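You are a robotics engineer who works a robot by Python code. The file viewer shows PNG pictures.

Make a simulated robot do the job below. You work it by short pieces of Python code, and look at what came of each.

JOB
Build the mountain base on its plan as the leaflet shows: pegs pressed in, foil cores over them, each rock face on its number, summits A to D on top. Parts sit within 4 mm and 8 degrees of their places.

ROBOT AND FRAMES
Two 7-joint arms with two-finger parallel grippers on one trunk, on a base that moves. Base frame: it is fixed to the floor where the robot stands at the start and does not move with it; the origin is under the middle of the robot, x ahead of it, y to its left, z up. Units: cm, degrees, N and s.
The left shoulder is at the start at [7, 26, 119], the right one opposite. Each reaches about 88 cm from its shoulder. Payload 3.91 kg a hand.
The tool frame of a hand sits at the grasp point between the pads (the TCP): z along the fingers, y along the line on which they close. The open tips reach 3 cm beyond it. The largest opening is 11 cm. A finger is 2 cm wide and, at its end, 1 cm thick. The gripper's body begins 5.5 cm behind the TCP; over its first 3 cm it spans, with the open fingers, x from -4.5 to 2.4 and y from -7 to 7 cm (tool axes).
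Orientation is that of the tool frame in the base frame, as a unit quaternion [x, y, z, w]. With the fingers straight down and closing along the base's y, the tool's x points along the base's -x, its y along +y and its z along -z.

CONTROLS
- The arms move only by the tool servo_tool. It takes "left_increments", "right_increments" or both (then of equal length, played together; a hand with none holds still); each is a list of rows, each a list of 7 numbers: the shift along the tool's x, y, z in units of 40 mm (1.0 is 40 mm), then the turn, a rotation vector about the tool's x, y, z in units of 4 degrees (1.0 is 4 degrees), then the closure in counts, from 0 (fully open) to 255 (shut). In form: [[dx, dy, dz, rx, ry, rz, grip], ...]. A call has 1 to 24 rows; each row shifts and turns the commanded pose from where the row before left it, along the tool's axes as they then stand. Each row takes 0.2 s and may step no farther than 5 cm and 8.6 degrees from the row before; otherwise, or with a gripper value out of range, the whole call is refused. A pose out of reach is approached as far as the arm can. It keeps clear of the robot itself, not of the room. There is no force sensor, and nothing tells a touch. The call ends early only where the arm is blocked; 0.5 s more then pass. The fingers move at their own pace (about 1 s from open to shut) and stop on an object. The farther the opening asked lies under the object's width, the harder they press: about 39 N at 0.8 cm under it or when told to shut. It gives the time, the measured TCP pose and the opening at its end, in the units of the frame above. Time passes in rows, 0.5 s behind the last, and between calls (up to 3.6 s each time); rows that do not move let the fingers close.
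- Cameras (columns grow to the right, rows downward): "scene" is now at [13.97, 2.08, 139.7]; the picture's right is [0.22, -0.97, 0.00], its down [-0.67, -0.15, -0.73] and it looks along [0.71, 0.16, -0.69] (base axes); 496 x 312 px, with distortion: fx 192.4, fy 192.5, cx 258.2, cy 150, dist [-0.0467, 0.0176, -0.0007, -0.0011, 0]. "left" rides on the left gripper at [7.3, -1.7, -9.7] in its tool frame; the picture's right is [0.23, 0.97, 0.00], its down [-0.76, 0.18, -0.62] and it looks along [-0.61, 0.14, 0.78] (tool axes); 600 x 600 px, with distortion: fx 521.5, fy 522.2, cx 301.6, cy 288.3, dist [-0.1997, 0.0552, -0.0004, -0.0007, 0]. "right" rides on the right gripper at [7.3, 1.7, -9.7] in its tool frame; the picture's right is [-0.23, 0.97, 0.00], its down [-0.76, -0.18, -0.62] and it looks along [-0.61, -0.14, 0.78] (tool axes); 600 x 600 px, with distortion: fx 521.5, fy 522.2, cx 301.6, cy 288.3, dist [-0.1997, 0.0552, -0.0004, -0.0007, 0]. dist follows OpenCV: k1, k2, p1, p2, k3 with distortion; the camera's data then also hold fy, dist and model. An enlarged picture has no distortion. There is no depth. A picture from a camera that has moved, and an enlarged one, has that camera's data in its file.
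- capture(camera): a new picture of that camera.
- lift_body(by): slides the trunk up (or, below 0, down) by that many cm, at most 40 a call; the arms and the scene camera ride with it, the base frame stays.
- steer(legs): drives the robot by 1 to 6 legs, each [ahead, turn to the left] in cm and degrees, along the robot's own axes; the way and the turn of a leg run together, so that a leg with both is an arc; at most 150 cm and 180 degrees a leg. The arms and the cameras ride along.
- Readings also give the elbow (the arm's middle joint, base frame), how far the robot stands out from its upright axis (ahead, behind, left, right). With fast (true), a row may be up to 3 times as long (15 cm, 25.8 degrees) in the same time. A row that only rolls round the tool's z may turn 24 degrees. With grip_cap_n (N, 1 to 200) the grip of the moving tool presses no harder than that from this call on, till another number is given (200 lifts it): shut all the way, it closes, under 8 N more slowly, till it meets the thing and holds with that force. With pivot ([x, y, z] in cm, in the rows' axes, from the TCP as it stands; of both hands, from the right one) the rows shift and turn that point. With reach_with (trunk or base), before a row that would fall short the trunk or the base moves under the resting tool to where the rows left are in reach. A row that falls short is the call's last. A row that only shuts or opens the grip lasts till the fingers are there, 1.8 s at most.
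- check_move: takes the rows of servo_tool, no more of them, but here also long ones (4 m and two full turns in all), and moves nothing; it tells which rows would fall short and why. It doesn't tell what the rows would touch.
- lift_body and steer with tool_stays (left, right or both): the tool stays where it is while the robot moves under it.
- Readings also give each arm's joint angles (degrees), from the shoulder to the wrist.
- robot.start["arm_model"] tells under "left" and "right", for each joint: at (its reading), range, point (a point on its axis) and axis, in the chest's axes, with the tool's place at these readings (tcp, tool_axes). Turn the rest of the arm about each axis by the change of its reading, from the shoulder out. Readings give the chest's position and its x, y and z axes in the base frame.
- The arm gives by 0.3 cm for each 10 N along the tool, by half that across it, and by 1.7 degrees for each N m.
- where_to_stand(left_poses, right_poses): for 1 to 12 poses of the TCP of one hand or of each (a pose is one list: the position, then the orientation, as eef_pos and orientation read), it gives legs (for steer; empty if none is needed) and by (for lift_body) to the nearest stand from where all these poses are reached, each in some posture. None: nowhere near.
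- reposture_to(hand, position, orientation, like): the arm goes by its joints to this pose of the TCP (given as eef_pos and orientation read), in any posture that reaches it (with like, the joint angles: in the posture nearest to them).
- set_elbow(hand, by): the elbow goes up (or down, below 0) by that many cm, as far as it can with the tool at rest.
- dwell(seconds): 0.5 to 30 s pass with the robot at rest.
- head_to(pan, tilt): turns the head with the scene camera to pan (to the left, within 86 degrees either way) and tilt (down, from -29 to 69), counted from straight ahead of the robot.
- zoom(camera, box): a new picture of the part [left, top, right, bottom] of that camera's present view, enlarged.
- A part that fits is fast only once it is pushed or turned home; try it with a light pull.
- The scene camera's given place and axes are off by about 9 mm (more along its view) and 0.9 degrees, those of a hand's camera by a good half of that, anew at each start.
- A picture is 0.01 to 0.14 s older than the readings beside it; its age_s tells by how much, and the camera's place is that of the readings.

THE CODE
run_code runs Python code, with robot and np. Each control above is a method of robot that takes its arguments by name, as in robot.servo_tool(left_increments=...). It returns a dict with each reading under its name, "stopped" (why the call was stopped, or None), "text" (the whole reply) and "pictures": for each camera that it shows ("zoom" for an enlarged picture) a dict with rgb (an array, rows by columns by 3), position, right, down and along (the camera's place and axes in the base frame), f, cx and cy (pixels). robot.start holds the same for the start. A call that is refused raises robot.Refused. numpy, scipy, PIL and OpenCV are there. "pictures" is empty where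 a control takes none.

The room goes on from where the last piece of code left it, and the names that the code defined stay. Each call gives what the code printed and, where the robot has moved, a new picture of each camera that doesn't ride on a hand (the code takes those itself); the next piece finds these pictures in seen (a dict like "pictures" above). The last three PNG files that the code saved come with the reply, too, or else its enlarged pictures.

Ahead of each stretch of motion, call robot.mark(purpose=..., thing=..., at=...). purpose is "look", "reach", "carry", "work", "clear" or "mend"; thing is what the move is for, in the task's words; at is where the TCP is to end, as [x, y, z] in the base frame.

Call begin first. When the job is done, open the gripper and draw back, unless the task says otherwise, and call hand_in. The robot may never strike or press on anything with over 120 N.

Request:
begin()

```text
The code runs in /workdir/runs/start0.
t: 0.0
left_eef_pos: [38.84, 41.72, 111.15]
left_orientation: [-0.001, 1.0, 0.0, 0.001]
left_gripper_width: 11.0
left_joint angles: [-15.9, 134.5, 20.2, 125.5, -61.1, 32.5, 148.6]
left_elbow: [17.49, 51.98, 144.5]
right_eef_pos: [31.59, 1.15, 117.09]
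right_orientation: [0.002, 1.0, -0.001, 0.0]
right_gripper_width: 11.01
right_joint angles: [131.7, 1.3, -81.9, 117.0, -75.3, 40.3, -145.7]
right_elbow: [35.08, -23.72, 144.43]
trunk travel left (down, up): [-70.0, 24.0]
robot x, y, heading: [-0.0, 0.1, 0.1]
stands out: [44.1, 28.4, 60.6, 32.3]
chest position: [0.08, 0.07, 118.92]
chest axes: [[1.0, 0.0, -0.0001], [0.0, 1.0, -0.0002], [0.0001, 0.0002, 1.0]]
head pan, tilt: [12.9, 43.4]
at 0 s; pictures: scene
```

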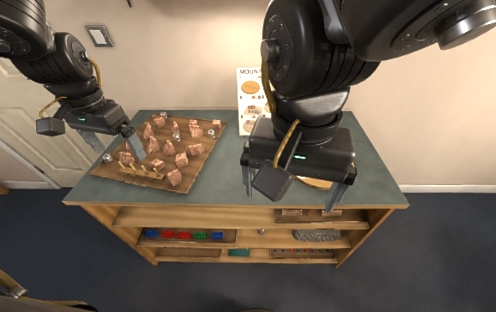

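```python
import json
from PIL import Image
print(robot.start.keys())
print(robot.start['text'])
print(robot.start['arm_model'])
for k,v in robot.start['pictures'].items():
    print(k,{a:b for a,b in v.items() if a!='rgb'})
r=robot.capture(camera='left'); L=r['pictures']['left']
r=robot.capture(camera='right'); R=r['pictures']['right']
print({a:b for a,b in L.items() if a!='rgb'})
Image.fromarray(L['rgb']).save('l.png');Image.fromarray(R['rgb']).save('r.png')
r=robot.zoom(camera='scene',box=[80,100,240,200]); Z=r['pictures']['zoom']
print({a:b for a,b in Z.items() if a!='rgb'},Z['rgb'].shape)
Image.fromarray(Z['rgb']).save('z.png')
```

```text
dict_keys(['stopped', 'text', 't', 'left_eef_pos', 'left_orientation', 'left_gripper_width', 'left_joint angles', 'left_elbow', 'right_eef_pos', 'right_orientation', 'right_gripper_width', 'right_joint angles', 'right_elbow', 'trunk travel left (down, up)', 'robot x, y, heading', 'stands out', 'chest position', 'chest axes', 'head pan, tilt', 'pictures', 'arm_model'])
t: 0.0
left_eef_pos: [38.84, 41.72, 111.15]
left_orientation: [-0.001, 1.0, 0.0, 0.001]
left_gripper_width: 11.0
left_joint angles: [-15.9, 134.5, 20.2, 125.5, -61.1, 32.5, 148.6]
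left_elbow: [17.49, 51.98, 144.5]
right_eef_pos: [31.59, 1.15, 117.09]
right_orientation: [0.002, 1.0, -0.001, 0.0]
right_gripper_width: 11.01
right_joint angles: [131.7, 1.3, -81.9, 117.0, -75.3, 40.3, -145.7]
right_elbow: [35.08, -23.72, 144.43]
trunk travel left (down, up): [-70.0, 24.0]
robot x, y, heading: [-0.0, 0.1, 0.1]
stands out: [44.1, 28.4, 60.6, 32.3]
chest position: [0.08, 0.07, 118.92]
chest axes: [[1.0, 0.0, -0.0001], [0.0, 1.0, -0.0002], [0.0001, 0.0002, 1.0]]
head pan, tilt: [12.9, 43.4]
{'left': {'at': [-15.88, 134.51, 20.22, 125.5, -61.1, 32.49, 148.57], 'range': [[-66.0, 170.0], [-23.0, 147.0], [-147.0, 147.0], [2.0, 144.0], [-84.0, 84.0], [-115.0, 115.0], [-172.0, 172.0]], 'point': [[6.98, 18.76, 0.01], [6.98, 25.99, 0.01], [9.16, 34.09, 7.67], [17.25, 52.22, 25.47], [35.22, 39.4, 17.68], [38.78, 41.58, 11.14], [38.78, 41.58, 5.64]], 'axis': [[0.0, -1.0, -0.0002], [0.9619, 0.0001, -0.2735], [-0.1917, -0.713, -0.6744], [0.1494, 0.658, -0.7381], [-0.7193, -0.4398, -0.5377], [-0.5218, 0.8531, 0.0002], [-0.0004, -0.0005, 1.0]], 'slides': [False, False, False, False, False, False, False], 'tcp': [38.79, 41.59, -7.86], 'tool_axes': [[-1.0, -0.0004, -0.0004], [-0.0004, 1.0, 0.0005], [0.0004, 0.0005, -1.0]]}, 'right': {'at': [131.66, 1.29, -81.85, 117.0, -75.25, 40.3, -145.69], 'range': [[-66.0, 170.0], [-23.0, 147.0], [-147.0, 147.0], [2.0, 144.0], [-84.0, 84.0], [-115.0, 115.0], [-172.0, 172.0]], 'point': [[6.98, -18.8, 0.0], [6.98, -26.04, 0.0], [15.46, -26.3, 7.55], [35.0, -23.83, 25.53], [27.49, -1.8, 23.03], [31.63, 1.03, 17.12], [31.64, 1.03, 11.62]], 'axis': [[0.0, -1.0, -0.0002], [0.6648, 0.0001, -0.747], [0.7468, -0.0227, 0.6646], [-0.6605, -0.1419, 0.7373], [0.6303, 0.429, 0.6471], [-0.5628, 0.8266, 0.0002], [0.0002, 0.0004, -1.0]], 'slides': [False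, False, False, False, False, False, False], 'tcp': [31.64, 1.04, -1.88], 'tool_axes': [[-1.0, 0.0011, -0.0002], [0.0011, 1.0, 0.0004], [0.0002, 0.0004, -1.0]]}}
scene {'position': array([ 13.97,   2.08, 139.7 ]), 'right': array([ 2.238e-01, -9.746e-01,  2.000e-04]), 'down': array([-0.6693, -0.1538, -0.7269]), 'along': array([ 0.7085,  0.1626, -0.6867]), 'f': 192.4, 'cx': 258.2, 'cy': 150.0, 'fy': 192.5, 'dist': array([-0.0467,  0.0176, -0.0007, -0.0011,  0.    ]), 'model': 'radial', 'age_s': 0.014}
right {'position': array([ 24.3 ,   2.72, 126.92]), 'right': array([2.265e-01, 9.740e-01, 3.000e-04]), 'down': array([ 0.7615, -0.1773,  0.6234]), 'along': array([ 0.6072, -0.1411, -0.7819]), 'f': 521.5, 'cx': 301.6, 'cy': 288.3, 'fy': 522.2, 'dist': array([-0.1997,  0.0552, -0.0004, -0.0007,  0.    ]), 'model': 'radial', 'age_s': 0.024}
left {'position': array([ 31.5 ,  39.94, 120.83]), 'right': array([-0.2257,  0.9742,  0.0014]), 'down': array([0.7622, 0.1757, 0.6231]), 'along': array([ 0.6067,  0.1416, -0.7822]), 'f': 521.5, 'cx': 301.6, 'cy': 288.3, 'fy': 522.2, 'dist': array([-0.1997,  0.0552, -0.0004, -0.0007,  0.    ]), 'model': 'radial', 'age_s': 0.032}
{'position': array([ 31.5 ,  39.94, 120.83]), 'right': array([-0.2257,  0.9742,  0.0014]), 'down': array([0.7622, 0.1757, 0.6231]), 'along': array([ 0.6067,  0.1416, -0.7822]), 'f': 521.5, 'cx': 301.6, 'cy': 288.3, 'fy': 522.2, 'dist': array([-0.1997,  0.0552, -0.0004, -0.0007,  0.    ]), 'model': 'radial', 'age_s': 0.032}
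{'position': array([ 13.97,   2.08, 139.7 ]), 'right': array([ 2.238e-01, -9.746e-01,  2.000e-04]), 'down': array([-0.6693, -0.1538, -0.7269]), 'along': array([ 0.7085,  0.1626, -0.6867]), 'f': 579.2, 'cx': 550.7, 'cy': 155.3, 'age_s': 0.014} (312, 496, 3)
at 0 s; pictures: l.png, r.png, z.png
```

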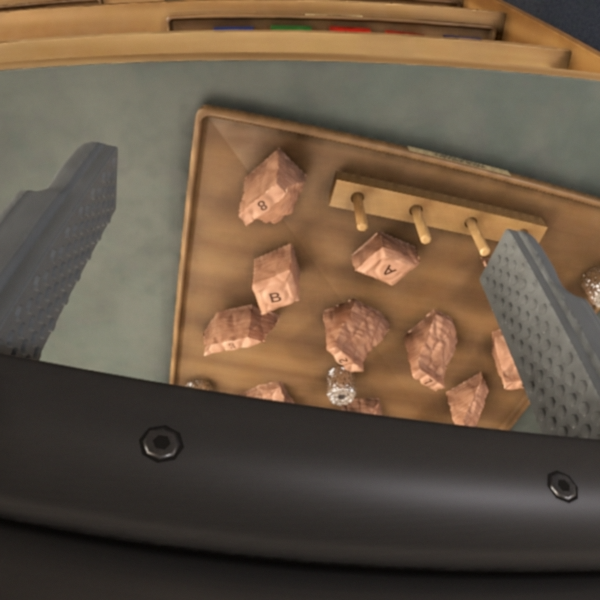

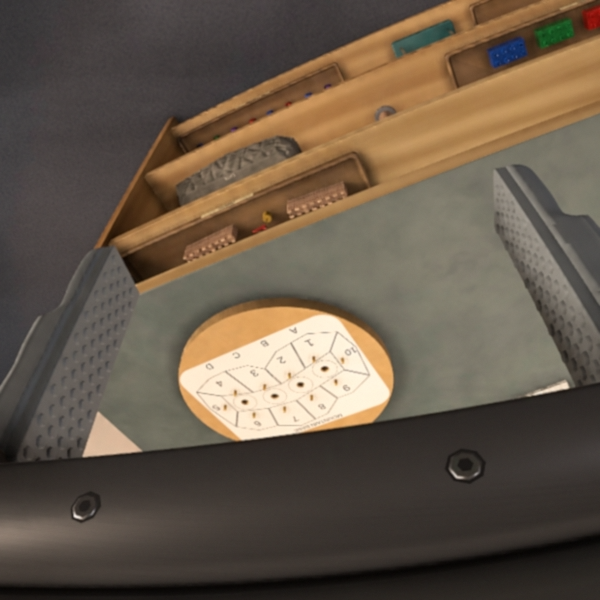

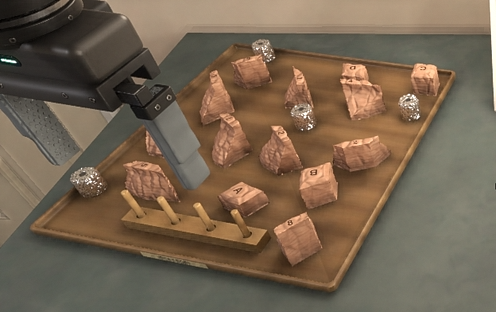

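```python
def zoom(cam,box,name=None,scale=1):
    r=robot.zoom(camera=cam,box=box); Z=r['pictures']['zoom']
    if name:
        im=Image.fromarray(Z['rgb'])
        if scale!=1: im=im.resize((int(im.width*scale),int(im.height*scale)),Image.LANCZOS)
        im.save(name)
    return Z
z1=zoom('scene',[215,62,305,142],'a.png',2.5)
z2=zoom('right',[170,260,410,500],'b.png',1.6)
z3=zoom('left',[170,90,600,450],'c.png',1.6)
print(z1['rgb'].shape,z2['rgb'].shape,z3['rgb'].shape)
```

```text
(312, 496, 3) (600, 600, 3) (600, 600, 3)
at 0 s; pictures: a.png, b.png, c.png
```

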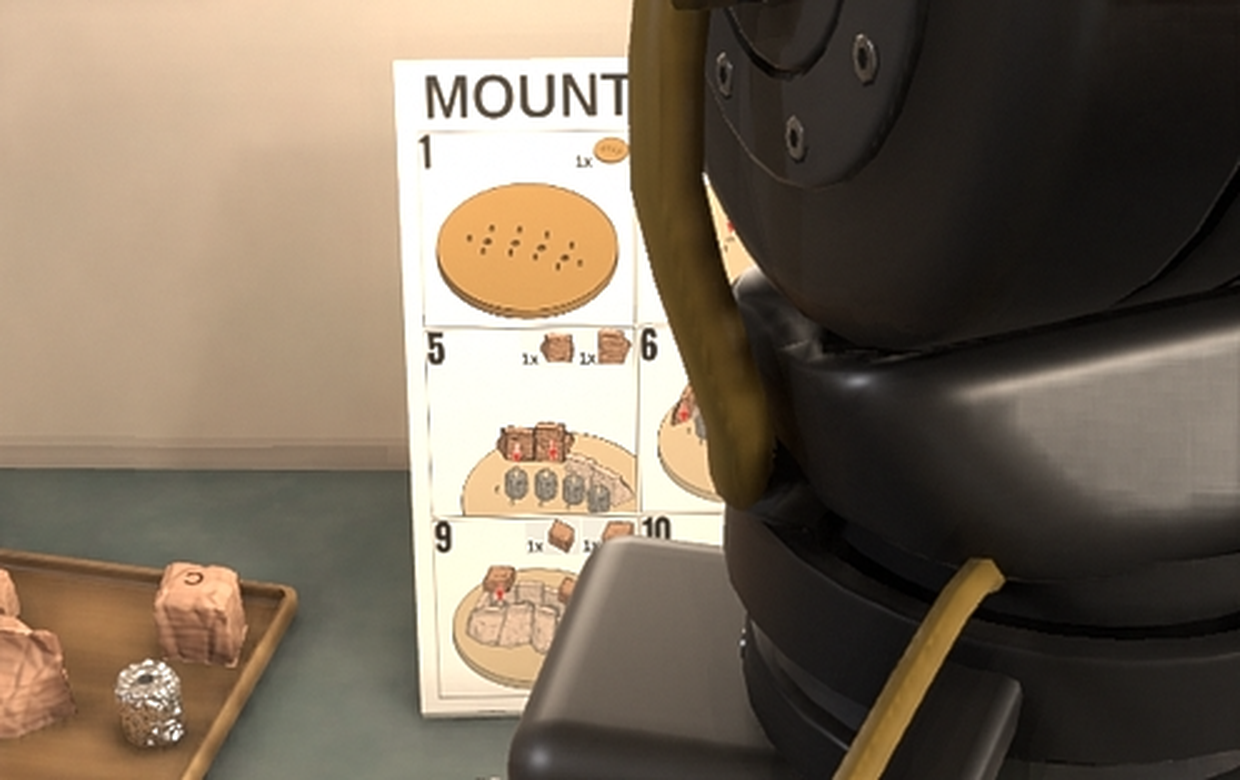

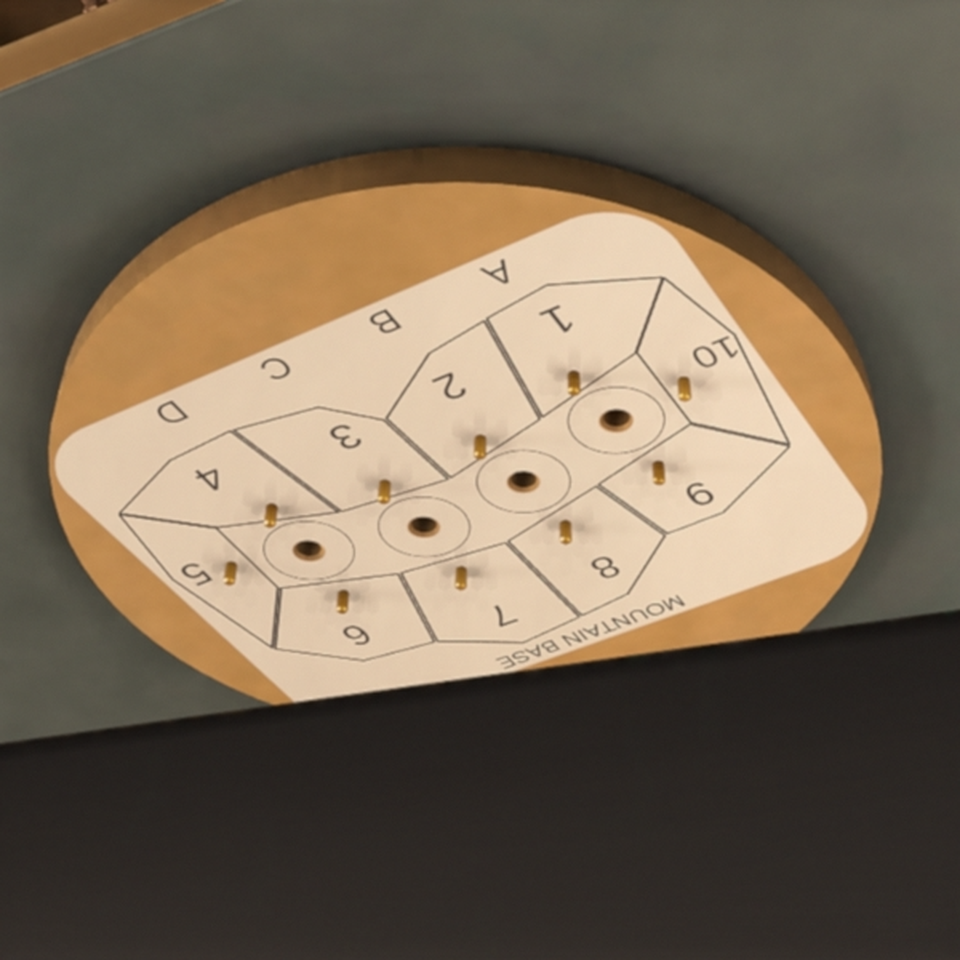

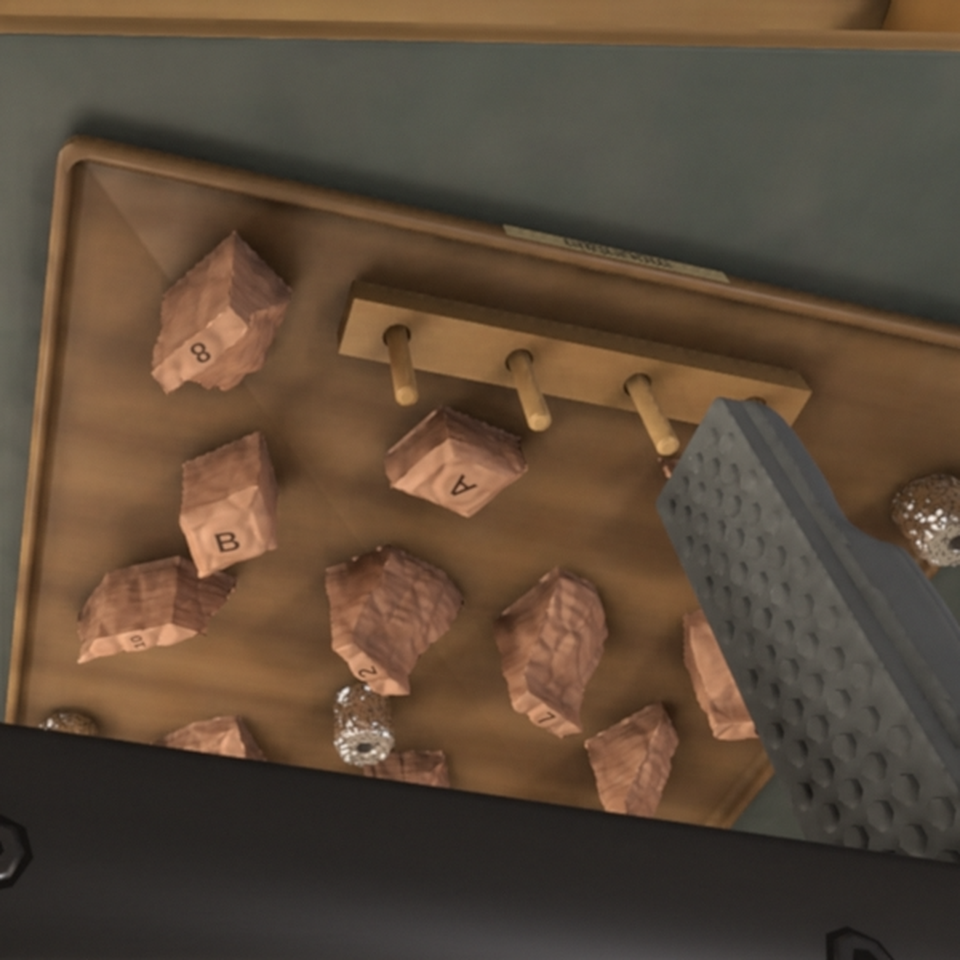

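```python
import cv2, pickle, os
from scipy.spatial.transform import Rotation as Rot
from scipy.optimize import least_squares
np.set_printoptions(precision=3,suppress=True,linewidth=160)
DB={}
state=dict(robot.start)
def upd(r):
    for k,v in r.items():
        if k not in('pictures','text'): state[k]=v
    return r
def pose(hand):
    return np.array(state[hand+'_eef_pos'],float), Rot.from_quat(state[hand+'_orientation'])
def shot(cam,box=None,key=None):
    if box is None:
        r=robot.capture(camera=cam); P=r['pictures'][cam]
    else:
        r=robot.zoom(camera=cam,box=[float(b) for b in box]); P=r['pictures']['zoom']
    P=dict(P); P['cam']=cam
    if cam!='scene':
        P['tp'],P['tR']=pose(cam)
    if key: DB[key]=P
    return P
def show(P,name,scale=1,flip=False):
    a=P['rgb'] if isinstance(P,dict) else P
    if flip: a=a[::-1,::-1]
    im=Image.fromarray(np.ascontiguousarray(a))
    if scale!=1: im=im.resize((int(im.width*scale),int(im.height*scale)),Image.LANCZOS)
    im.save(name)
r=robot.zoom(camera='right',box=[170,260,410,500]); print(r.keys()); print(r['text'])
shot('right',None,'r0');shot('left',None,'l0');shot('scene',None,'s0')
shot('right',[170,260,410,500],'r0z')
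shot('right',[185,330,295,440],'r0a');shot('right',[270,305,380,415],'r0b')
shot('left',[170,90,600,450],'l0z')
for i,(x,y) in enumerate([(200,130),(320,160),(440,180),(180,250),(310,250),(420,280)]):
    shot('left',[x,y,x+150,y+150],'l0_%d'%i)
shot('scene',[80,100,240,200],'s0z')
shot('scene',[85,135,175,192],'s0a');shot('scene',[140,135,230,192],'s0b');shot('scene',[115,105,205,162],'s0c');shot('scene',[150,105,240,162],'s0d')
show(DB['s0a'],'a.png',2);show(DB['s0b'],'b.png',2);show(DB['s0c'],'c.png',2)
```

```text
dict_keys(['stopped', 'text', '2.39 times; it has an f, cx and cy of its own', 'pictures'])
2.39 times; it has an f, cx and cy of its own
at 0 s; pictures: a.png, b.png, c.png
```

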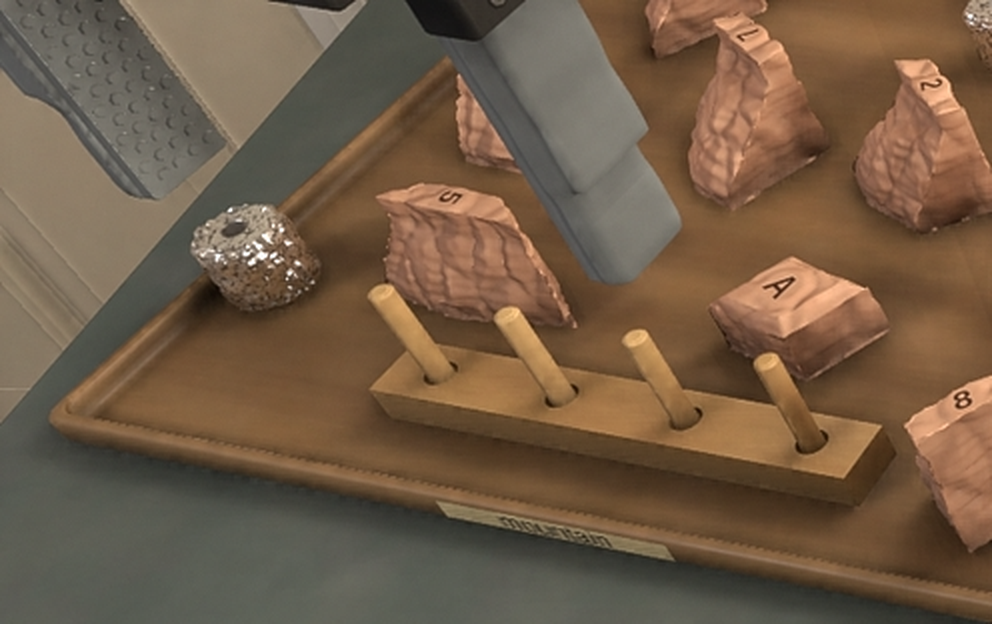

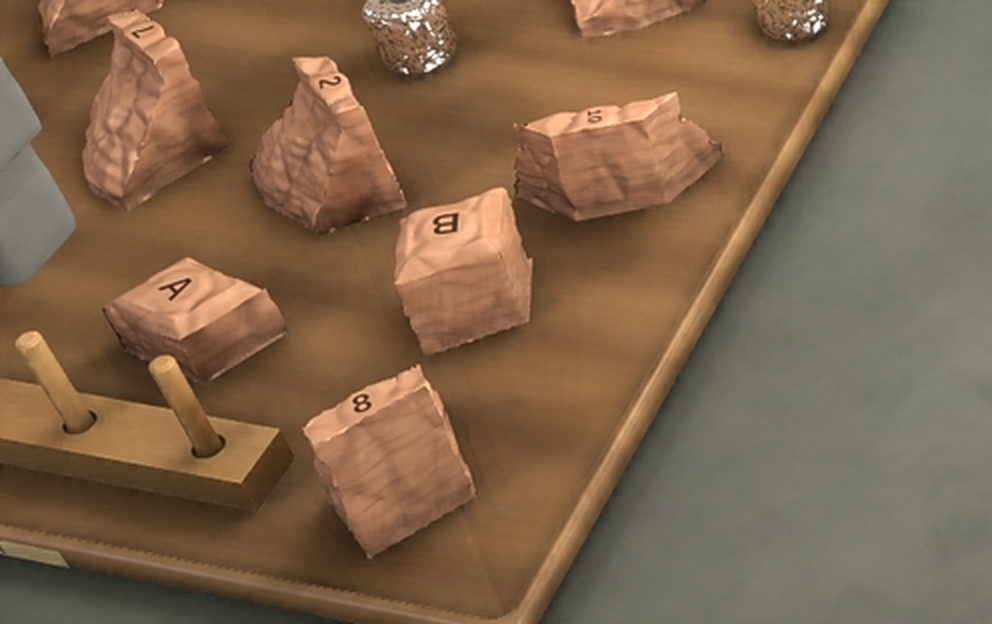

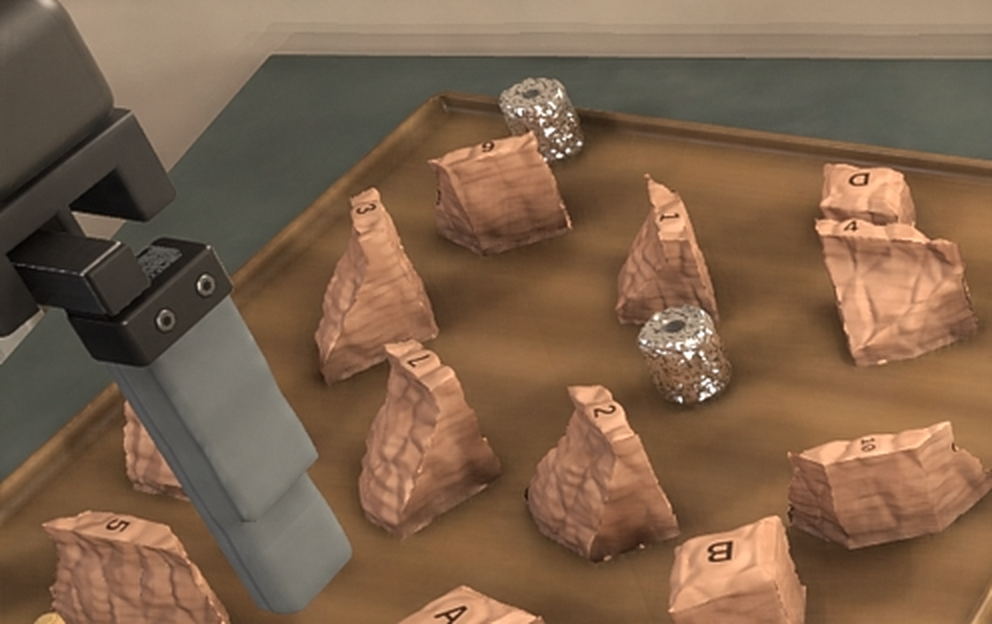

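```python
def camKD(P):
    K=np.array([[P['f'],0,P['cx']],[0,P.get('fy',P['f']),P['cy']],[0,0,1.]])
    return K,np.array(P.get('dist',np.zeros(5)),float)
def camRC(P):
    Rm=np.stack([P['right'],P['down'],P['along']],1).astype(float)
    u,s,vt=np.linalg.svd(Rm); Rm=u@vt
    C=np.array(P['position'],float)
    if P.get('cam') in CORR:
        w,t=CORR[P['cam']]
        C=C+Rm@t; Rm=Rm@Rot.from_rotvec(w).as_matrix()
    return Rm,C
CORR={}
def ray(P,uv):
    K,D=camKD(P);Rm,C=camRC(P)
    n=cv2.undistortPointsIter(np.array([[uv]],float),K,D,None,None,(3,50,1e-9))[0,0]
    d=Rm@np.array([n[0],n[1],1.]);return C,d/np.linalg.norm(d)
def proj(P,X):
    K,D=camKD(P);Rm,C=camRC(P)
    X=np.atleast_2d(X).astype(float);Y=(X-C)@Rm
    return cv2.projectPoints(Y,np.zeros(3),np.zeros(3),K,D)[0][:,0]
def onz(P,uv,z):
    C,d=ray(P,uv);return C+d*(z-C[2])/d[2]
def tri(obs):
    A=np.zeros((3,3));b=np.zeros(3);rs=[]
    for P,uv in obs:
        C,d=ray(P,uv);M=np.eye(3)-np.outer(d,d);A+=M;b+=M@C;rs.append((C,M))
    X=np.linalg.solve(A,b)
    return X,np.array([np.linalg.norm(M@(X-C)) for C,M in rs])
def px(u,v,s): return ((u+.5)/s-.5,(v+.5)/s-.5)
for a,b in [((767,362),(406,398)),((636,339),(540,424)),((510,317),(669,445)),((810,441),(398,335)),((684,417),(519,360)),((857,505),(354,283))]:
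    print(tri([(DB['s0a'],px(*a,2)),(DB['l0z'],px(*b,1.6))]))
for a,b in [((370,557),(235,232)),((362,403),(200,352))]:
    print(tri([(DB['s0b'],px(*a,2)),(DB['l0z'],px(*b,1.6))]))
```

```text
(array([50.329, 49.114, 87.407]), array([0.324, 0.324]))
(array([50.449, 54.42 , 87.12 ]), array([0.332, 0.332]))
(array([50.566, 59.814, 86.692]), array([0.261, 0.261]))
(array([50.17 , 49.114, 83.186]), array([0.217, 0.217]))
(array([50.16 , 54.181, 83.158]), array([0.228, 0.228]))
(array([49.106, 47.15 , 81.522]), array([0.283, 0.283]))
(array([48.115, 42.099, 81.603]), array([0.22, 0.22]))
(array([50.011, 41.441, 87.764]), array([0.263, 0.263]))
at 0 s; pictures: none, as the robot has not moved
```

```python
print('holes',[onz(DB['r0z'],px(*p,1.6),82.3) for p in [(616,420),(523,482),(424,526),(309,550)]])
P=DB['s0']
for n,p in dict(tfl=(63,202),tfr=(409,206),tbl=(140,110),tbr=(352,111)).items(): print(n,onz(P,p,80.7))
P=DB['s0z']
for n,p in dict(c1=(88,177),c2=(262,42),c3=(301,108),c4=(408,97),C=(425,68),D=(353,68),r4=(352,82),r1=(295,73),r9=(247,57),r3=(213,73),r7=(228,117),r2=(281,131),r10=(355,143),B=(315,172),A=(236,190),r8=(291,222),r5=(137,163)).items():
    print(n,onz(P,p,87 if n[0]=='r' else 85))
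for n,p in dict(a=(32,229),b=(333,291),c=(455,72),d=(235,45)).items(): print(n,onz(P,p,82))
```

```text
holes [array([72.198, -5.427, 82.3  ]), array([74.474, -9.083, 82.3  ]), array([ 75.914, -12.914,  82.3  ]), array([ 76.244, -17.138,  82.3  ])]
tfl [33.093 77.439 80.7  ]
tfr [ 58.889 -41.599  80.7  ]
tbl [92.465 90.806 80.7  ]
tbr [118.917 -29.469  80.7  ]
c1 [52.625 73.733 85.   ]
c2 [87.075 70.224 85.   ]
c3 [72.09 53.98 85.  ]
c4 [78.22  39.359 85.   ]
C [86.07  39.729 85.   ]
D [83.431 51.209 85.   ]
r4 [77.447 47.834 87.   ]
r1 [77.624 57.597 87.   ]
r9 [79.885 67.526 87.   ]
r3 [74.759 70.056 87.   ]
r7 [65.788 61.134 87.   ]
r2 [64.747 52.094 87.   ]
r10 [64.766 40.949 87.   ]
B [60.197 44.956 85.   ]
A [54.922 53.226 85.   ]
r8 [50.293 41.877 87.   ]
r5 [54.809 66.898 87.   ]
a [45.279 77.286 82.   ]
b [45.447 35.26  82.   ]
c [90.061 36.344 82.   ]
d [89.091 78.163 82.   ]
at 0 s; pictures: none, as the robot has not moved
```

```python
R0=Rot.from_quat([0,1,0,0])
def Rdown(yaw): return Rot.from_euler('z',yaw,degrees=True)*R0
def P7(p,yaw): return [float(x) for x in p]+[float(x) for x in Rdown(yaw).as_quat()]
P=DB['s0']
print([onz(P,p,0) for p in [(156,265),(337,267)]])
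tray=[(87,70,86),(86,40,86),(52.6,73.7,86),(50,42,87),(50,50,88)]
plan=[(72,-2,88),(77,-20,88),(80,-12,88)]
for nm,pts in [('all',tray+plan),('tray',tray),('plan',plan),('near',tray[1:]+plan),('near2',[(65,61,87),(50,42,87),(50,65,88)]+plan)]:
    try:
        r=robot.where_to_stand(left_poses=[P7(p,0) for p in pts]);print(nm,r['text'])
    except Exception as e: print(nm,e)
r=robot.where_to_stand(right_poses=[P7(p,0) for p in plan]);print(r['text'])
r=robot.where_to_stand(right_poses=[P7(p,0) for p in plan+tray]);print(r['text'])
r=robot.where_to_stand(right_poses=[P7(p,0) for p in plan],left_poses=[P7(p,0) for p in tray]);print(r['text'])
```

```text
[array([35.87 , 75.855,  0.   ]), array([ 61.316, -39.883,   0.   ])]
all legs: None
by: None
tray legs: [[0.0, 56.3], [27.04, 0.0], [0.0, -86.3]]
by: -40.0
plan legs: [[0.0, -45.0], [31.82, 0.0], [0.0, 45.0]]
by: 0.0
near legs: [[0.0, -18.4], [23.72, 0.0], [0.0, 3.4]]
by: -10.0
near2 legs: [[0.0, -18.4], [23.72, 0.0], [0.0, 3.4]]
by: -10.0
legs: [[15.0, 0.0], [0.0, 15.0]]
by: 0.0
legs: None
by: None
legs: None
by: None
at 0 s; pictures: scene
```

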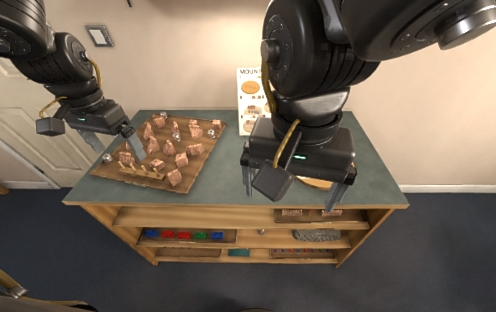

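```python
AM=robot.start['arm_model']
def fk(hand,q):
    m=AM[hand];T=np.eye(4);pts=[];axs=[]
    for i in range(7):
        a=np.array(m['axis'][i]);a=a/np.linalg.norm(a);p=np.array(m['point'][i])
        pts.append(T[:3,:3]@p+T[:3,3]);axs.append(T[:3,:3]@a)
        Rm=Rot.from_rotvec(a*np.radians(q[i]-m['at'][i])).as_matrix()
        E=np.eye(4);E[:3,:3]=Rm;E[:3,3]=p-Rm@p;T=T@E
    return T[:3,:3]@np.array(m['tcp'])+T[:3,3],Rot.from_matrix(T[:3,:3]@np.array(m['tool_axes']).T),np.array(pts),np.array(axs)
def ik(hand,p,R,q0,margin=3,it=80):
    lo,hi=np.array(AM[hand]['range']).T;q=np.array(q0,float)
    for k in range(it):
        pp,RR,pts,axs=fk(hand,q)
        e=np.r_[p-pp,20*(R*RR.inv()).as_rotvec()]
        if np.linalg.norm(e)<0.02: break
        J=np.vstack([np.cross(axs,pp-pts).T,20*axs.T])
        act=np.ones(7)
        for _ in range(3):
            Ja=J*act;dq=Ja.T@np.linalg.solve(Ja@Ja.T+2*np.eye(6),e)
            dq=np.degrees(dq);dq*=min(1,15/(np.abs(dq).max()+1e-9))
            bad=((q+dq>hi-margin)&(dq>0)&(q>=hi-margin-1e-6))|((q+dq<lo+margin)&(dq<0)&(q<=lo+margin+1e-6))
            if not bad.any(): break
            act[bad]=0
        q=np.clip(q+dq,lo+margin,hi-margin)
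    return q,np.linalg.norm(e)
GRIP={'left':0,'right':0}
def mkrows(p0,Ra,wps,g0,vmax=4.0,wmax=8.0,ease=True):
    # wps: list of (p,R,grip or None[,vmax]); rows along a polyline with eased ends
    segs=[];p=p0;R=Ra;g=g0
    for w in wps:
        v=w[3] if len(w)>3 else vmax
        gg=g if w[2] is None else w[2]
        c=max(np.linalg.norm(np.array(w[0])-p)/v,np.degrees((w[1]*R.inv()).magnitude())/wmax,1e-6)
        segs.append((p,R,g,np.array(w[0],float),w[1],gg,c));p=np.array(w[0],float);R=w[1];g=gg
    poses=[]
    for k,(pa,RA,ga,pb,RB,gb,c) in enumerate(segs):
        e0=ease and k==0 and c>1.5;e1=ease and k==len(segs)-1 and c>1.5
        n=int(np.ceil(c+0.5*e0+0.5*e1-1e-9));n=max(n,1)
        w=np.ones(n)
        if e0:w[0]=.5
        if e1:w[-1]=.5
        s=np.cumsum(w)/w.sum();rv=(RB*RA.inv()).as_rotvec()
        for t in s: poses.append((pa+(pb-pa)*t,Rot.from_rotvec(rv*t)*RA,ga+(gb-ga)*t))
    rows=[];p=p0;R=Ra
    for pp,RR,g in poses:
        rows.append([float(x) for x in R.inv().apply(pp-p)/4]+[float(x) for x in np.degrees((R.inv()*RR).as_rotvec())/4]+[int(round(g))])
        p=pp;R=RR
    return rows
def brief(hand):
    p,R=pose(hand);e=(R*R0.inv()).as_euler('ZYX',degrees=True)
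    print(hand,'p',p,'yaw,pitch,roll',e,'w',state[hand+'_gripper_width'],'q',state[hand+'_joint angles'],'stopped',state['stopped'])
def go(hand,wps,check=False,vmax=4.0,wmax=8.0,hold=0,quiet=False,**kw):
    p0,Ra=pose(hand)
    rows=mkrows(p0,Ra,wps,GRIP[hand],vmax,wmax)
    rows+=[[0,0,0,0,0,0,rows[-1][6]]]*hold
    if check:
        if len(rows)>24:
            rows=mkrows(p0,Ra,wps,GRIP[hand],vmax*2.5,wmax*2.5,False)
        r=robot.check_move(**{hand+'_increments':rows});print(len(rows),r['text']);return r
    for i in range(0,len(rows),24):
        r=upd(robot.servo_tool(**{hand+'_increments':rows[i:i+24]},**kw))
        GRIP[hand]=rows[i:i+24][-1][6]
        if r['stopped']: print('STOPPED',r['stopped']);break
    if not quiet: brief(hand)
    return r
tgt=np.array([45,-32,112.]);Rt=Rdown(35)
go('right',[(tgt,Rt,0)],check=True)
```

```text
11 right hand would fall short: row 5, 6, 7, 8, 9, 10, 11 (row 5: joint 7 at its end (1 is at the shoulder); short by 2.1 cm and 2.0 degrees; another posture of the arm reaches the last pose; with reach_with the robot looks for a place from which the rows are in reach)
at 0 s; pictures: scene
```

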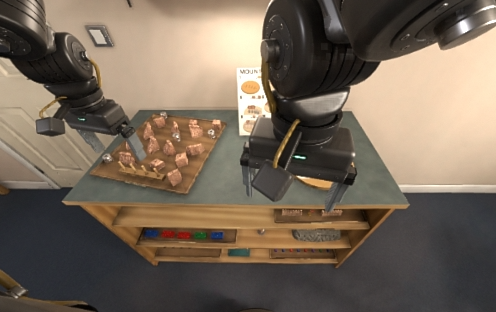

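```python
robot.mark(purpose='look',thing='room between base and table')
r=upd(robot.head_to(pan=12.9,tilt=69))
S=shot('scene',None,'s1');show(S,'a.png',2.2)
print({a:b for a,b in S.items() if a!='rgb'})
```

```text
{'position': array([ 10.91,   1.38, 136.26]), 'right': array([ 0.224, -0.975,  0.   ]), 'down': array([-0.909, -0.209, -0.362]), 'along': array([ 0.353,  0.081, -0.932]), 'f': 192.4, 'cx': 258.2, 'cy': 150.0, 'fy': 192.5, 'dist': array([-0.047,  0.018, -0.001, -0.001,  0.   ]), 'model': 'radial', 'age_s': 0.016, 'cam': 'scene'}
at 1 s; pictures: scene, a.png
```

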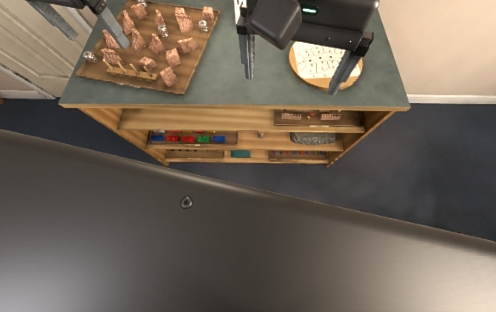

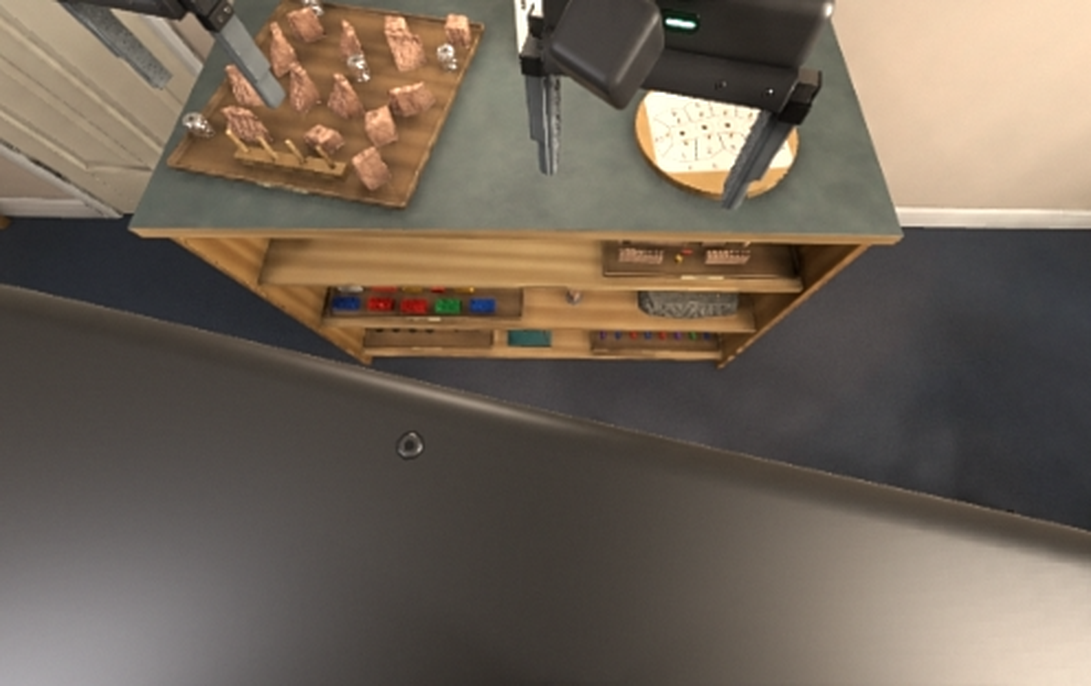

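```python
shot('scene',[280,20,380,95],'s1p');shot('scene',[75,0,225,95],'s1t');shot('scene',[80,30,170,87],'s1a');shot('scene',[135,30,225,87],'s1b')
def stand_of(legs):
    x,y,h=state['robot x, y, heading']
    for a,t in legs:
        x+=a*np.cos(np.radians(h+t/2));y+=a*np.sin(np.radians(h+t/2));h+=t
    return x,y,h
n=np.array([.977,.212]);tt=np.array([-.212,.977])
for lat in (0,20,40):
  for d in (85,92,98,104,110,116):
    p=n*d+tt*lat
    r=robot.where_to_stand(left_poses=[P7([p[0],p[1],87],-60)])
    if r['legs'] is None: print(lat,d,None);continue
    x,y,h=stand_of(r['legs']);print(lat,d,'stand',round(x,1),round(y,1),round(h),'n.c',round(n@[x,y],1),'by',r['by'])
```

```text
0 85 stand 22.5 -7.3 0 n.c 20.4 by 0.0
0 92 stand 22.5 -7.3 -15 n.c 20.4 by 0.0
0 98 stand 22.5 -7.3 -30 n.c 20.4 by -10.0
0 104 stand 22.5 -7.3 -60 n.c 20.4 by -10.0
0 110 stand 22.5 -7.3 -60 n.c 20.4 by -10.0
0 116 None
20 85 stand 22.5 -7.3 0 n.c 20.4 by 0.0
20 92 stand 15.0 7.6 -30 n.c 16.3 by 0.0
20 98 stand 15.0 15.1 -60 n.c 17.8 by 0.0
20 104 stand 15.0 22.6 -60 n.c 19.4 by -10.0
20 110 stand 15.0 22.6 -60 n.c 19.4 by -10.0
20 116 None
40 85 stand 15.0 15.1 0 n.c 17.8 by -10.0
40 92 stand 15.0 15.1 -30 n.c 17.8 by 0.0
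40 98 stand 15.0 30.1 -30 n.c 21.0 by 0.0
40 104 stand 15.0 30.1 -30 n.c 21.0 by -10.0
40 110 None
40 116 None
at 1 s; pictures: scene, 042_zoom.png, 043_zoom.png, 044_zoom.png
```

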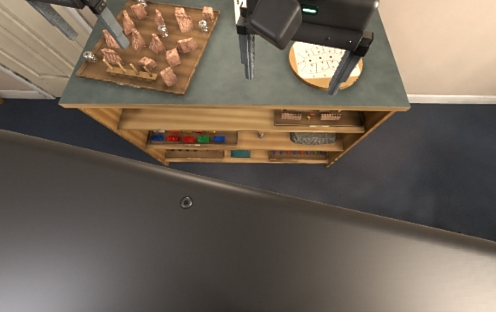

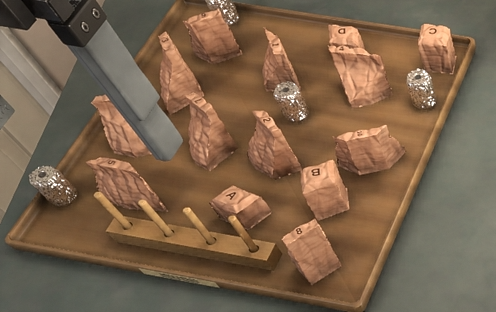

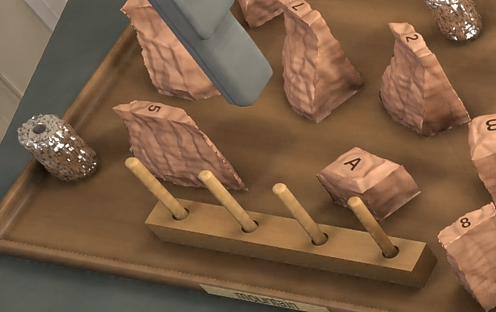

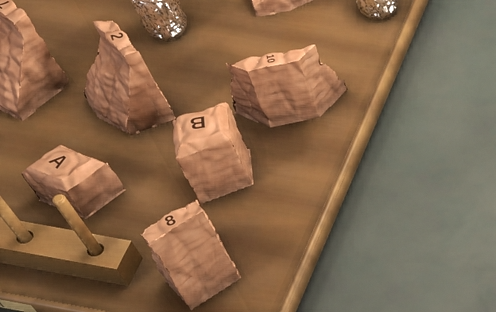

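```python
def tochest(p,R,st):
    x,y,h,z=st;Rh=Rot.from_euler('z',-h,degrees=True)
    return Rh.apply(np.array(p)-[x,y,z]),Rh*R
q0=np.array(AM['left']['at'])
for q4 in (2,10,20,30,40,120,130,140,144):
    q=q0.copy();q[3]=q4;_,_,pts,_=fk('left',q);print(q4,round(np.linalg.norm(pts[5]-pts[1]),1),end='; ')
print()
import copy
AM['lf']=copy.deepcopy(AM['left']);AM['lf']['range'][6]=[-1000,1000]
PT=dict(fcore=(87,70,84),r9=(80,67.5,86),r3=(75,70,86),D=(83,51,84),ncore=(52.6,73.7,84),peg=(50,49,87),peg4=(50,65,87),r8=(50,42,86),r8up=(52,42,96),B=(60,45,84),A=(55,53,83),p5=(77,-21,87),p5up=(77,-21,95),p1=(70,-5,87))
seeds=[q0,[30,90,-20,70,0,60,0],[60,60,-60,60,0,80,0],[0,120,40,100,-50,50,0]]
for st in [(18.5,9,-35,110),(18.5,9,-35,119),(19,6,-25,115),(16,9,-35,119)]:
    print(st)
    for k,p in PT.items():
        pc,Rc=tochest(p,Rdown(-60),st);best=None
        for s in seeds:
            q,e=ik('lf',pc,Rc,s,it=60)
            if best is None or e<best[1]-0.02: best=(q,e)
            if e<0.03:break
        print('  ',k,np.round(best[0]),round(best[1],2))
```

```text
2 65.2; 10 65.4; 20 65.3; 30 64.6; 40 63.5; 120 39.5; 130 35.1; 140 30.6; 144 28.7; 
(18.5, 9, -35, 110)
   fcore [-44. 105. -20.  38. -46.  55.  40.] 0.01
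   r9 [ 22. 109. -60.  66. -62.  30.  36.] 0.0
   r3 [ 35. 114. -76.  73. -58.  29.  35.] 0.01
   D [  8. 107. -35.  91. -64.  16.  63.] 0.0
   ncore [  64.  140. -103.   95.  -58.   17.   22.] 0.01
   peg [   8.  140. -102.  141.   -0.    4.   56.] 2.94
   peg4 [  34.  144. -110.  119.  -22.   15.   42.] 0.0
   r8 [  0. 135. -90. 141.  -0.   8.  65.] 7.13
   r8up [ 44. 144. -60. 141. -59.  34.  78.] 6.83
   B [-13. 135. -71. 141.  -0.  -6.  78.] 0.47
   A [ 42. 135. -95. 136. -38.  -3.  63.] 0.0
   p5 [ 100.   -3. -112.   44.  -81.   23.  113.] 0.01
   p5up [ 110.   -6. -122.   44.  -81.   38.  112.] 0.0
   p1 [ 103.   26. -103.  107.  -80.    9.  146.] 0.01
(18.5, 9, -35, 119)
   fcore [  68.   74. -136.   15.  -48.   59.   34.] 0.01
   r9 [ 20. 102. -69.  65. -48.  29.  42.] 0.01
   r3 [ 32. 107. -88.  72. -40.  28.  44.] 0.01
   D [ -2.  98. -32.  86. -57.  10.  62.] 0.01
   ncore [  65.  131. -122.   92.  -38.   15.   27.] 0.0
   peg [  15.  122. -108.  141.   -0.  -18.   56.] 0.91
   peg4 [  59.  139. -116.  115.  -38.    4.   37.] 0.0
   r8 [  1. 115. -91. 141.  -0. -18.  65.] 4.52
   r8up [ -4. 138. -84. 141.  -0.   9.  69.] 6.42
   B [ 20. 113. -80. 136. -31. -19.  80.] 0.0
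   A [  36.  120. -109.  130.  -20.  -14.   60.] 0.0
   p5 [  88.   -5. -103.   34.  -81.    9.  105.] 0.01
   p5up [  98.   -3. -111.   44.  -81.   21.  112.] 0.01
   p1 [  90.   26. -102.  102.  -79.   -2.  142.] 0.0
(19, 6, -25, 115)
   fcore [-63. 114. -13.  46. -17.  51.  65.] 1.88
   r9 [-36. 105.  -8.  59. -55.  33.  38.] 0.01
   r3 [  1. 101. -37.  64. -62.  26.  31.] 0.01
   D [-44. 114.   2.  84. -46.  21.  68.] 0.01
   ncore [  52.  123. -104.   93.  -43.   18.   29.] 0.0
   peg [ -8. 130. -80. 141.  -0.  -9.  61.] 1.33
   peg4 [ 56. 133. -97. 115. -51.   7.  39.] 0.01
   r8 [-23. 128. -62. 141.  -0.  -7.  72.] 4.95
   r8up [ -1. 144. -61. 141. -16.  17.  78.] 5.53
   B [ 17. 110. -54. 136. -50. -10.  85.] 0.0
   A [ 34. 119. -85. 131. -39.  -8.  64.] 0.0
   p5 [  94.  -20. -125.   26.  -76.   34.  105.] 0.02
   p5up [ 103.  -20. -128.   30.  -79.   43.  105.] 0.01
   p1 [  95.   16. -101.   99.  -80.    3.  137.] 0.0
(16, 9, -35, 119)
   fcore [  60.   72. -144.   10.  -22.   70.   59.] 0.01
   r9 [  9.  97. -52.  54. -57.  29.  35.] 0.01
   r3 [ 27. 104. -81.  66. -43.  31.  42.] 0.02
   D [-27.  96.  -4.  79. -61.  11.  58.] 0.01
   ncore [  63.  128. -121.   90.  -38.   16.   30.] 0.01
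   peg [ 10. 122. -99. 141.  -3. -19.  61.] 0.11
   peg4 [  59.  136. -113.  113.  -40.    5.   39.] 0.0
   r8 [-11. 117. -78. 141.  -0. -18.  70.] 3.55
   r8up [ -8. 139. -78. 141.  -0.   7.  74.] 5.23
   B [ 20. 112. -76. 133. -35. -15.  81.] 0.01
   A [  37.  119. -105.  127.  -24.  -11.   62.] 0.0
   p5 [  88.  -12. -122.   18.  -77.   29.   99.] 0.02
   p5up [  97.   -8. -119.   29.  -81.   30.  103.] 0.01
   p1 [  89.   27. -100.   97.  -80.   -2.  136.] 0.0
at 1 s; pictures: none, as the robot has not moved
```

```python
robot.mark(purpose='reach',thing='pegs (stand at the table)',at=[74,21,111])
r=upd(robot.steer(legs=[[0,6],[20.2,0],[0,-34]]))
print(r['text'])
r=upd(robot.head_to(pan=36,tilt=38))
```

```text
t: 5.2
left_eef_pos: [73.9, 21.05, 111.12]
left_orientation: [0.24, 0.971, -0.001, 0.0]
left_gripper_width: 11.0
left_joint angles: [-15.9, 134.5, 20.2, 125.5, -61.1, 32.5, 148.5]
left_elbow: [60.08, 40.33, 144.27]
right_eef_pos: [48.62, -11.56, 117.13]
right_orientation: [0.24, 0.971, -0.001, 0.0]
right_gripper_width: 11.01
right_joint angles: [131.6, 1.3, -81.8, 117.0, -75.3, 40.3, -145.7]
right_elbow: [39.97, -35.15, 144.46]
trunk travel left (down, up): [-70.0, 24.0]
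robot x, y, heading: [20.49, 2.19, -27.7]
stands out: [44.0, 28.4, 60.7, 32.3]
chest position: [20.12, 2.26, 118.97]
chest axes: [[0.8849, -0.4658, 0.0003], [0.4658, 0.8849, -0.0009], [0.0001, 0.0009, 1.0]]
head pan, tilt: [12.9, 68.8]
at 7 s; pictures: scene
```

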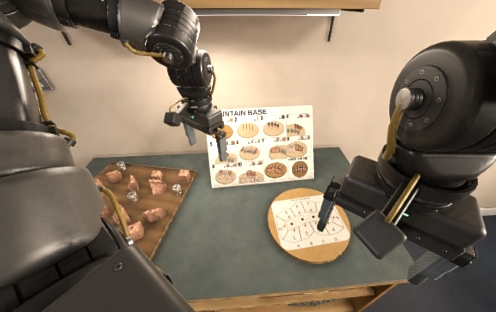

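```python
show(shot('scene',[203,100,323,190],'lf'),'a.png',2.5)
show(shot('scene',[230,110,312,162],'lf1'),'b.png',2.5)
show(shot('scene',[230,140,312,192],'lf2'),'c.png',2.5)
```

```text
at 7 s; pictures: a.png, b.png, c.png
```

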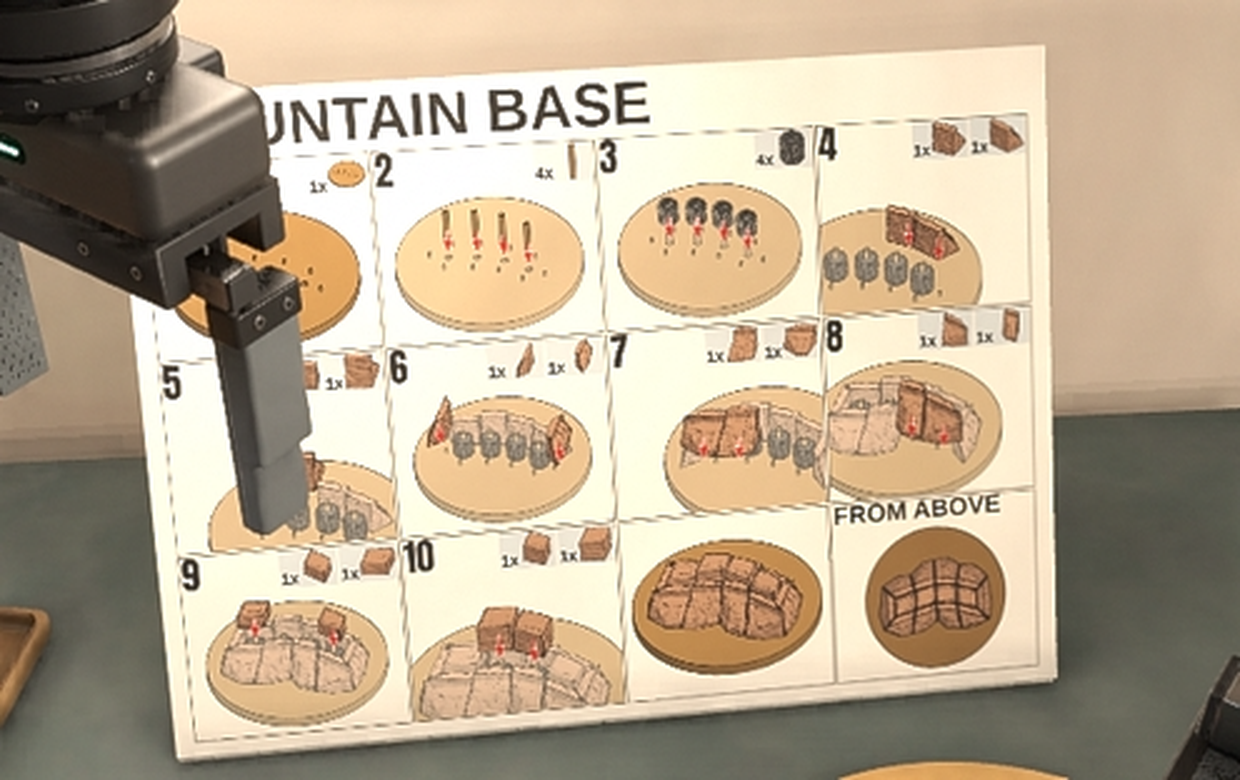

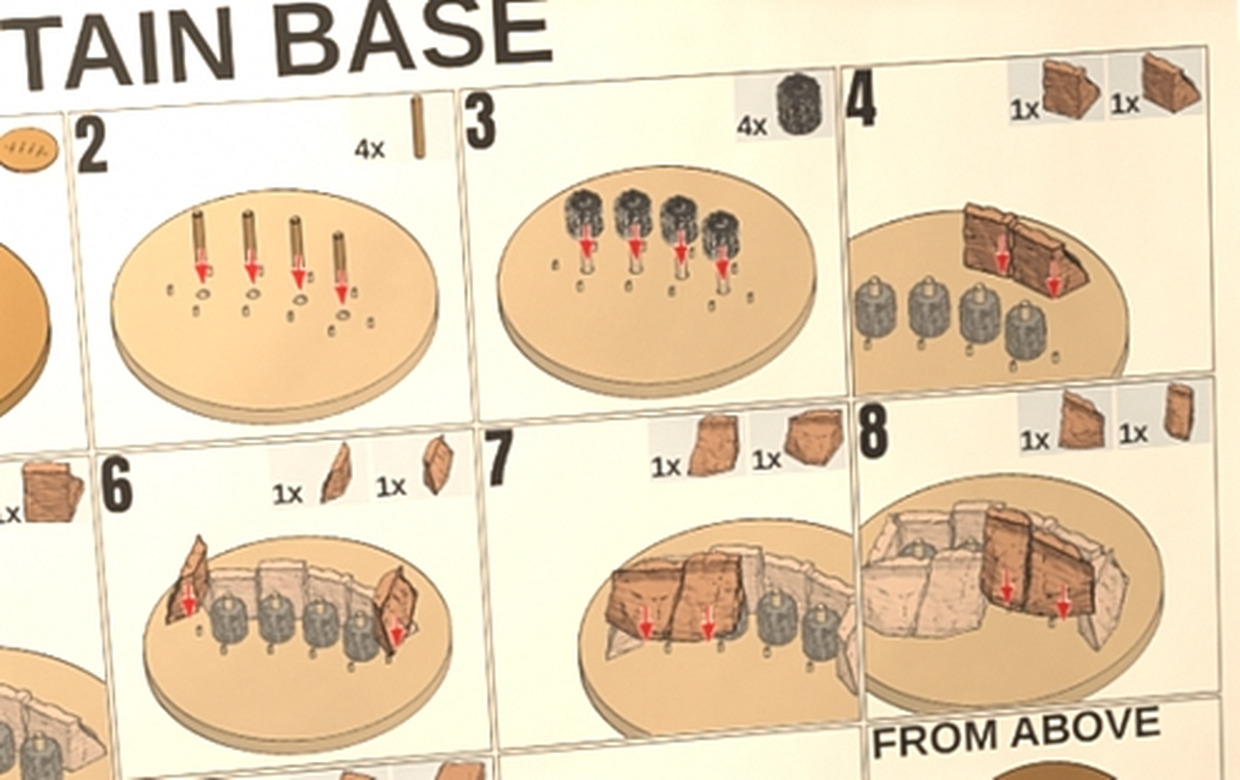

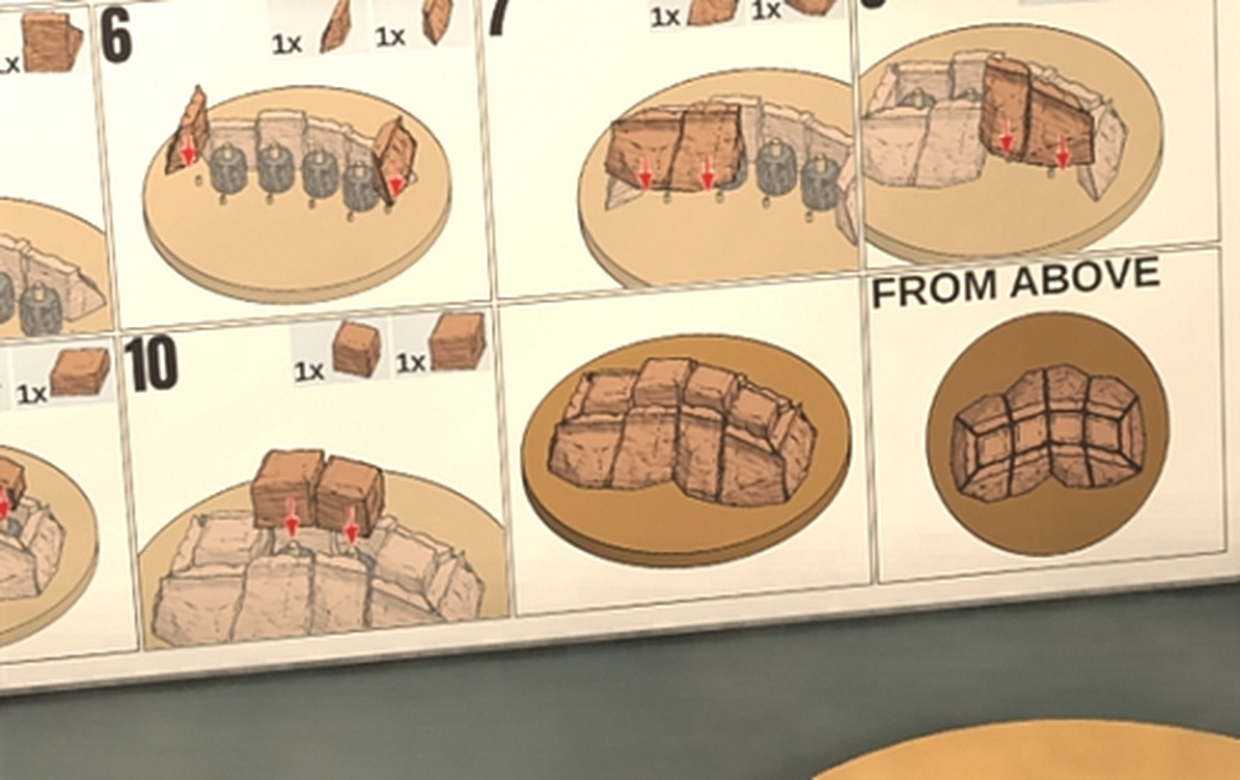

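```python
show(shot('scene',[270,195,352,255],'s2p'),'a.png',2.5)
shot('scene',[262,182,358,268],'s2P')
shot('scene',None,'s2')
a=shot('left',None,'l1');b=shot('right',None,'r1')
show(np.hstack([a['rgb'][::-1,::-1],b['rgb'][::-1,::-1]]),'b.png')
show(shot('scene',[95,155,197,240],'s2t'),'c.png',2.5)
```

```text
at 7 s; pictures: a.png, b.png, c.png
```

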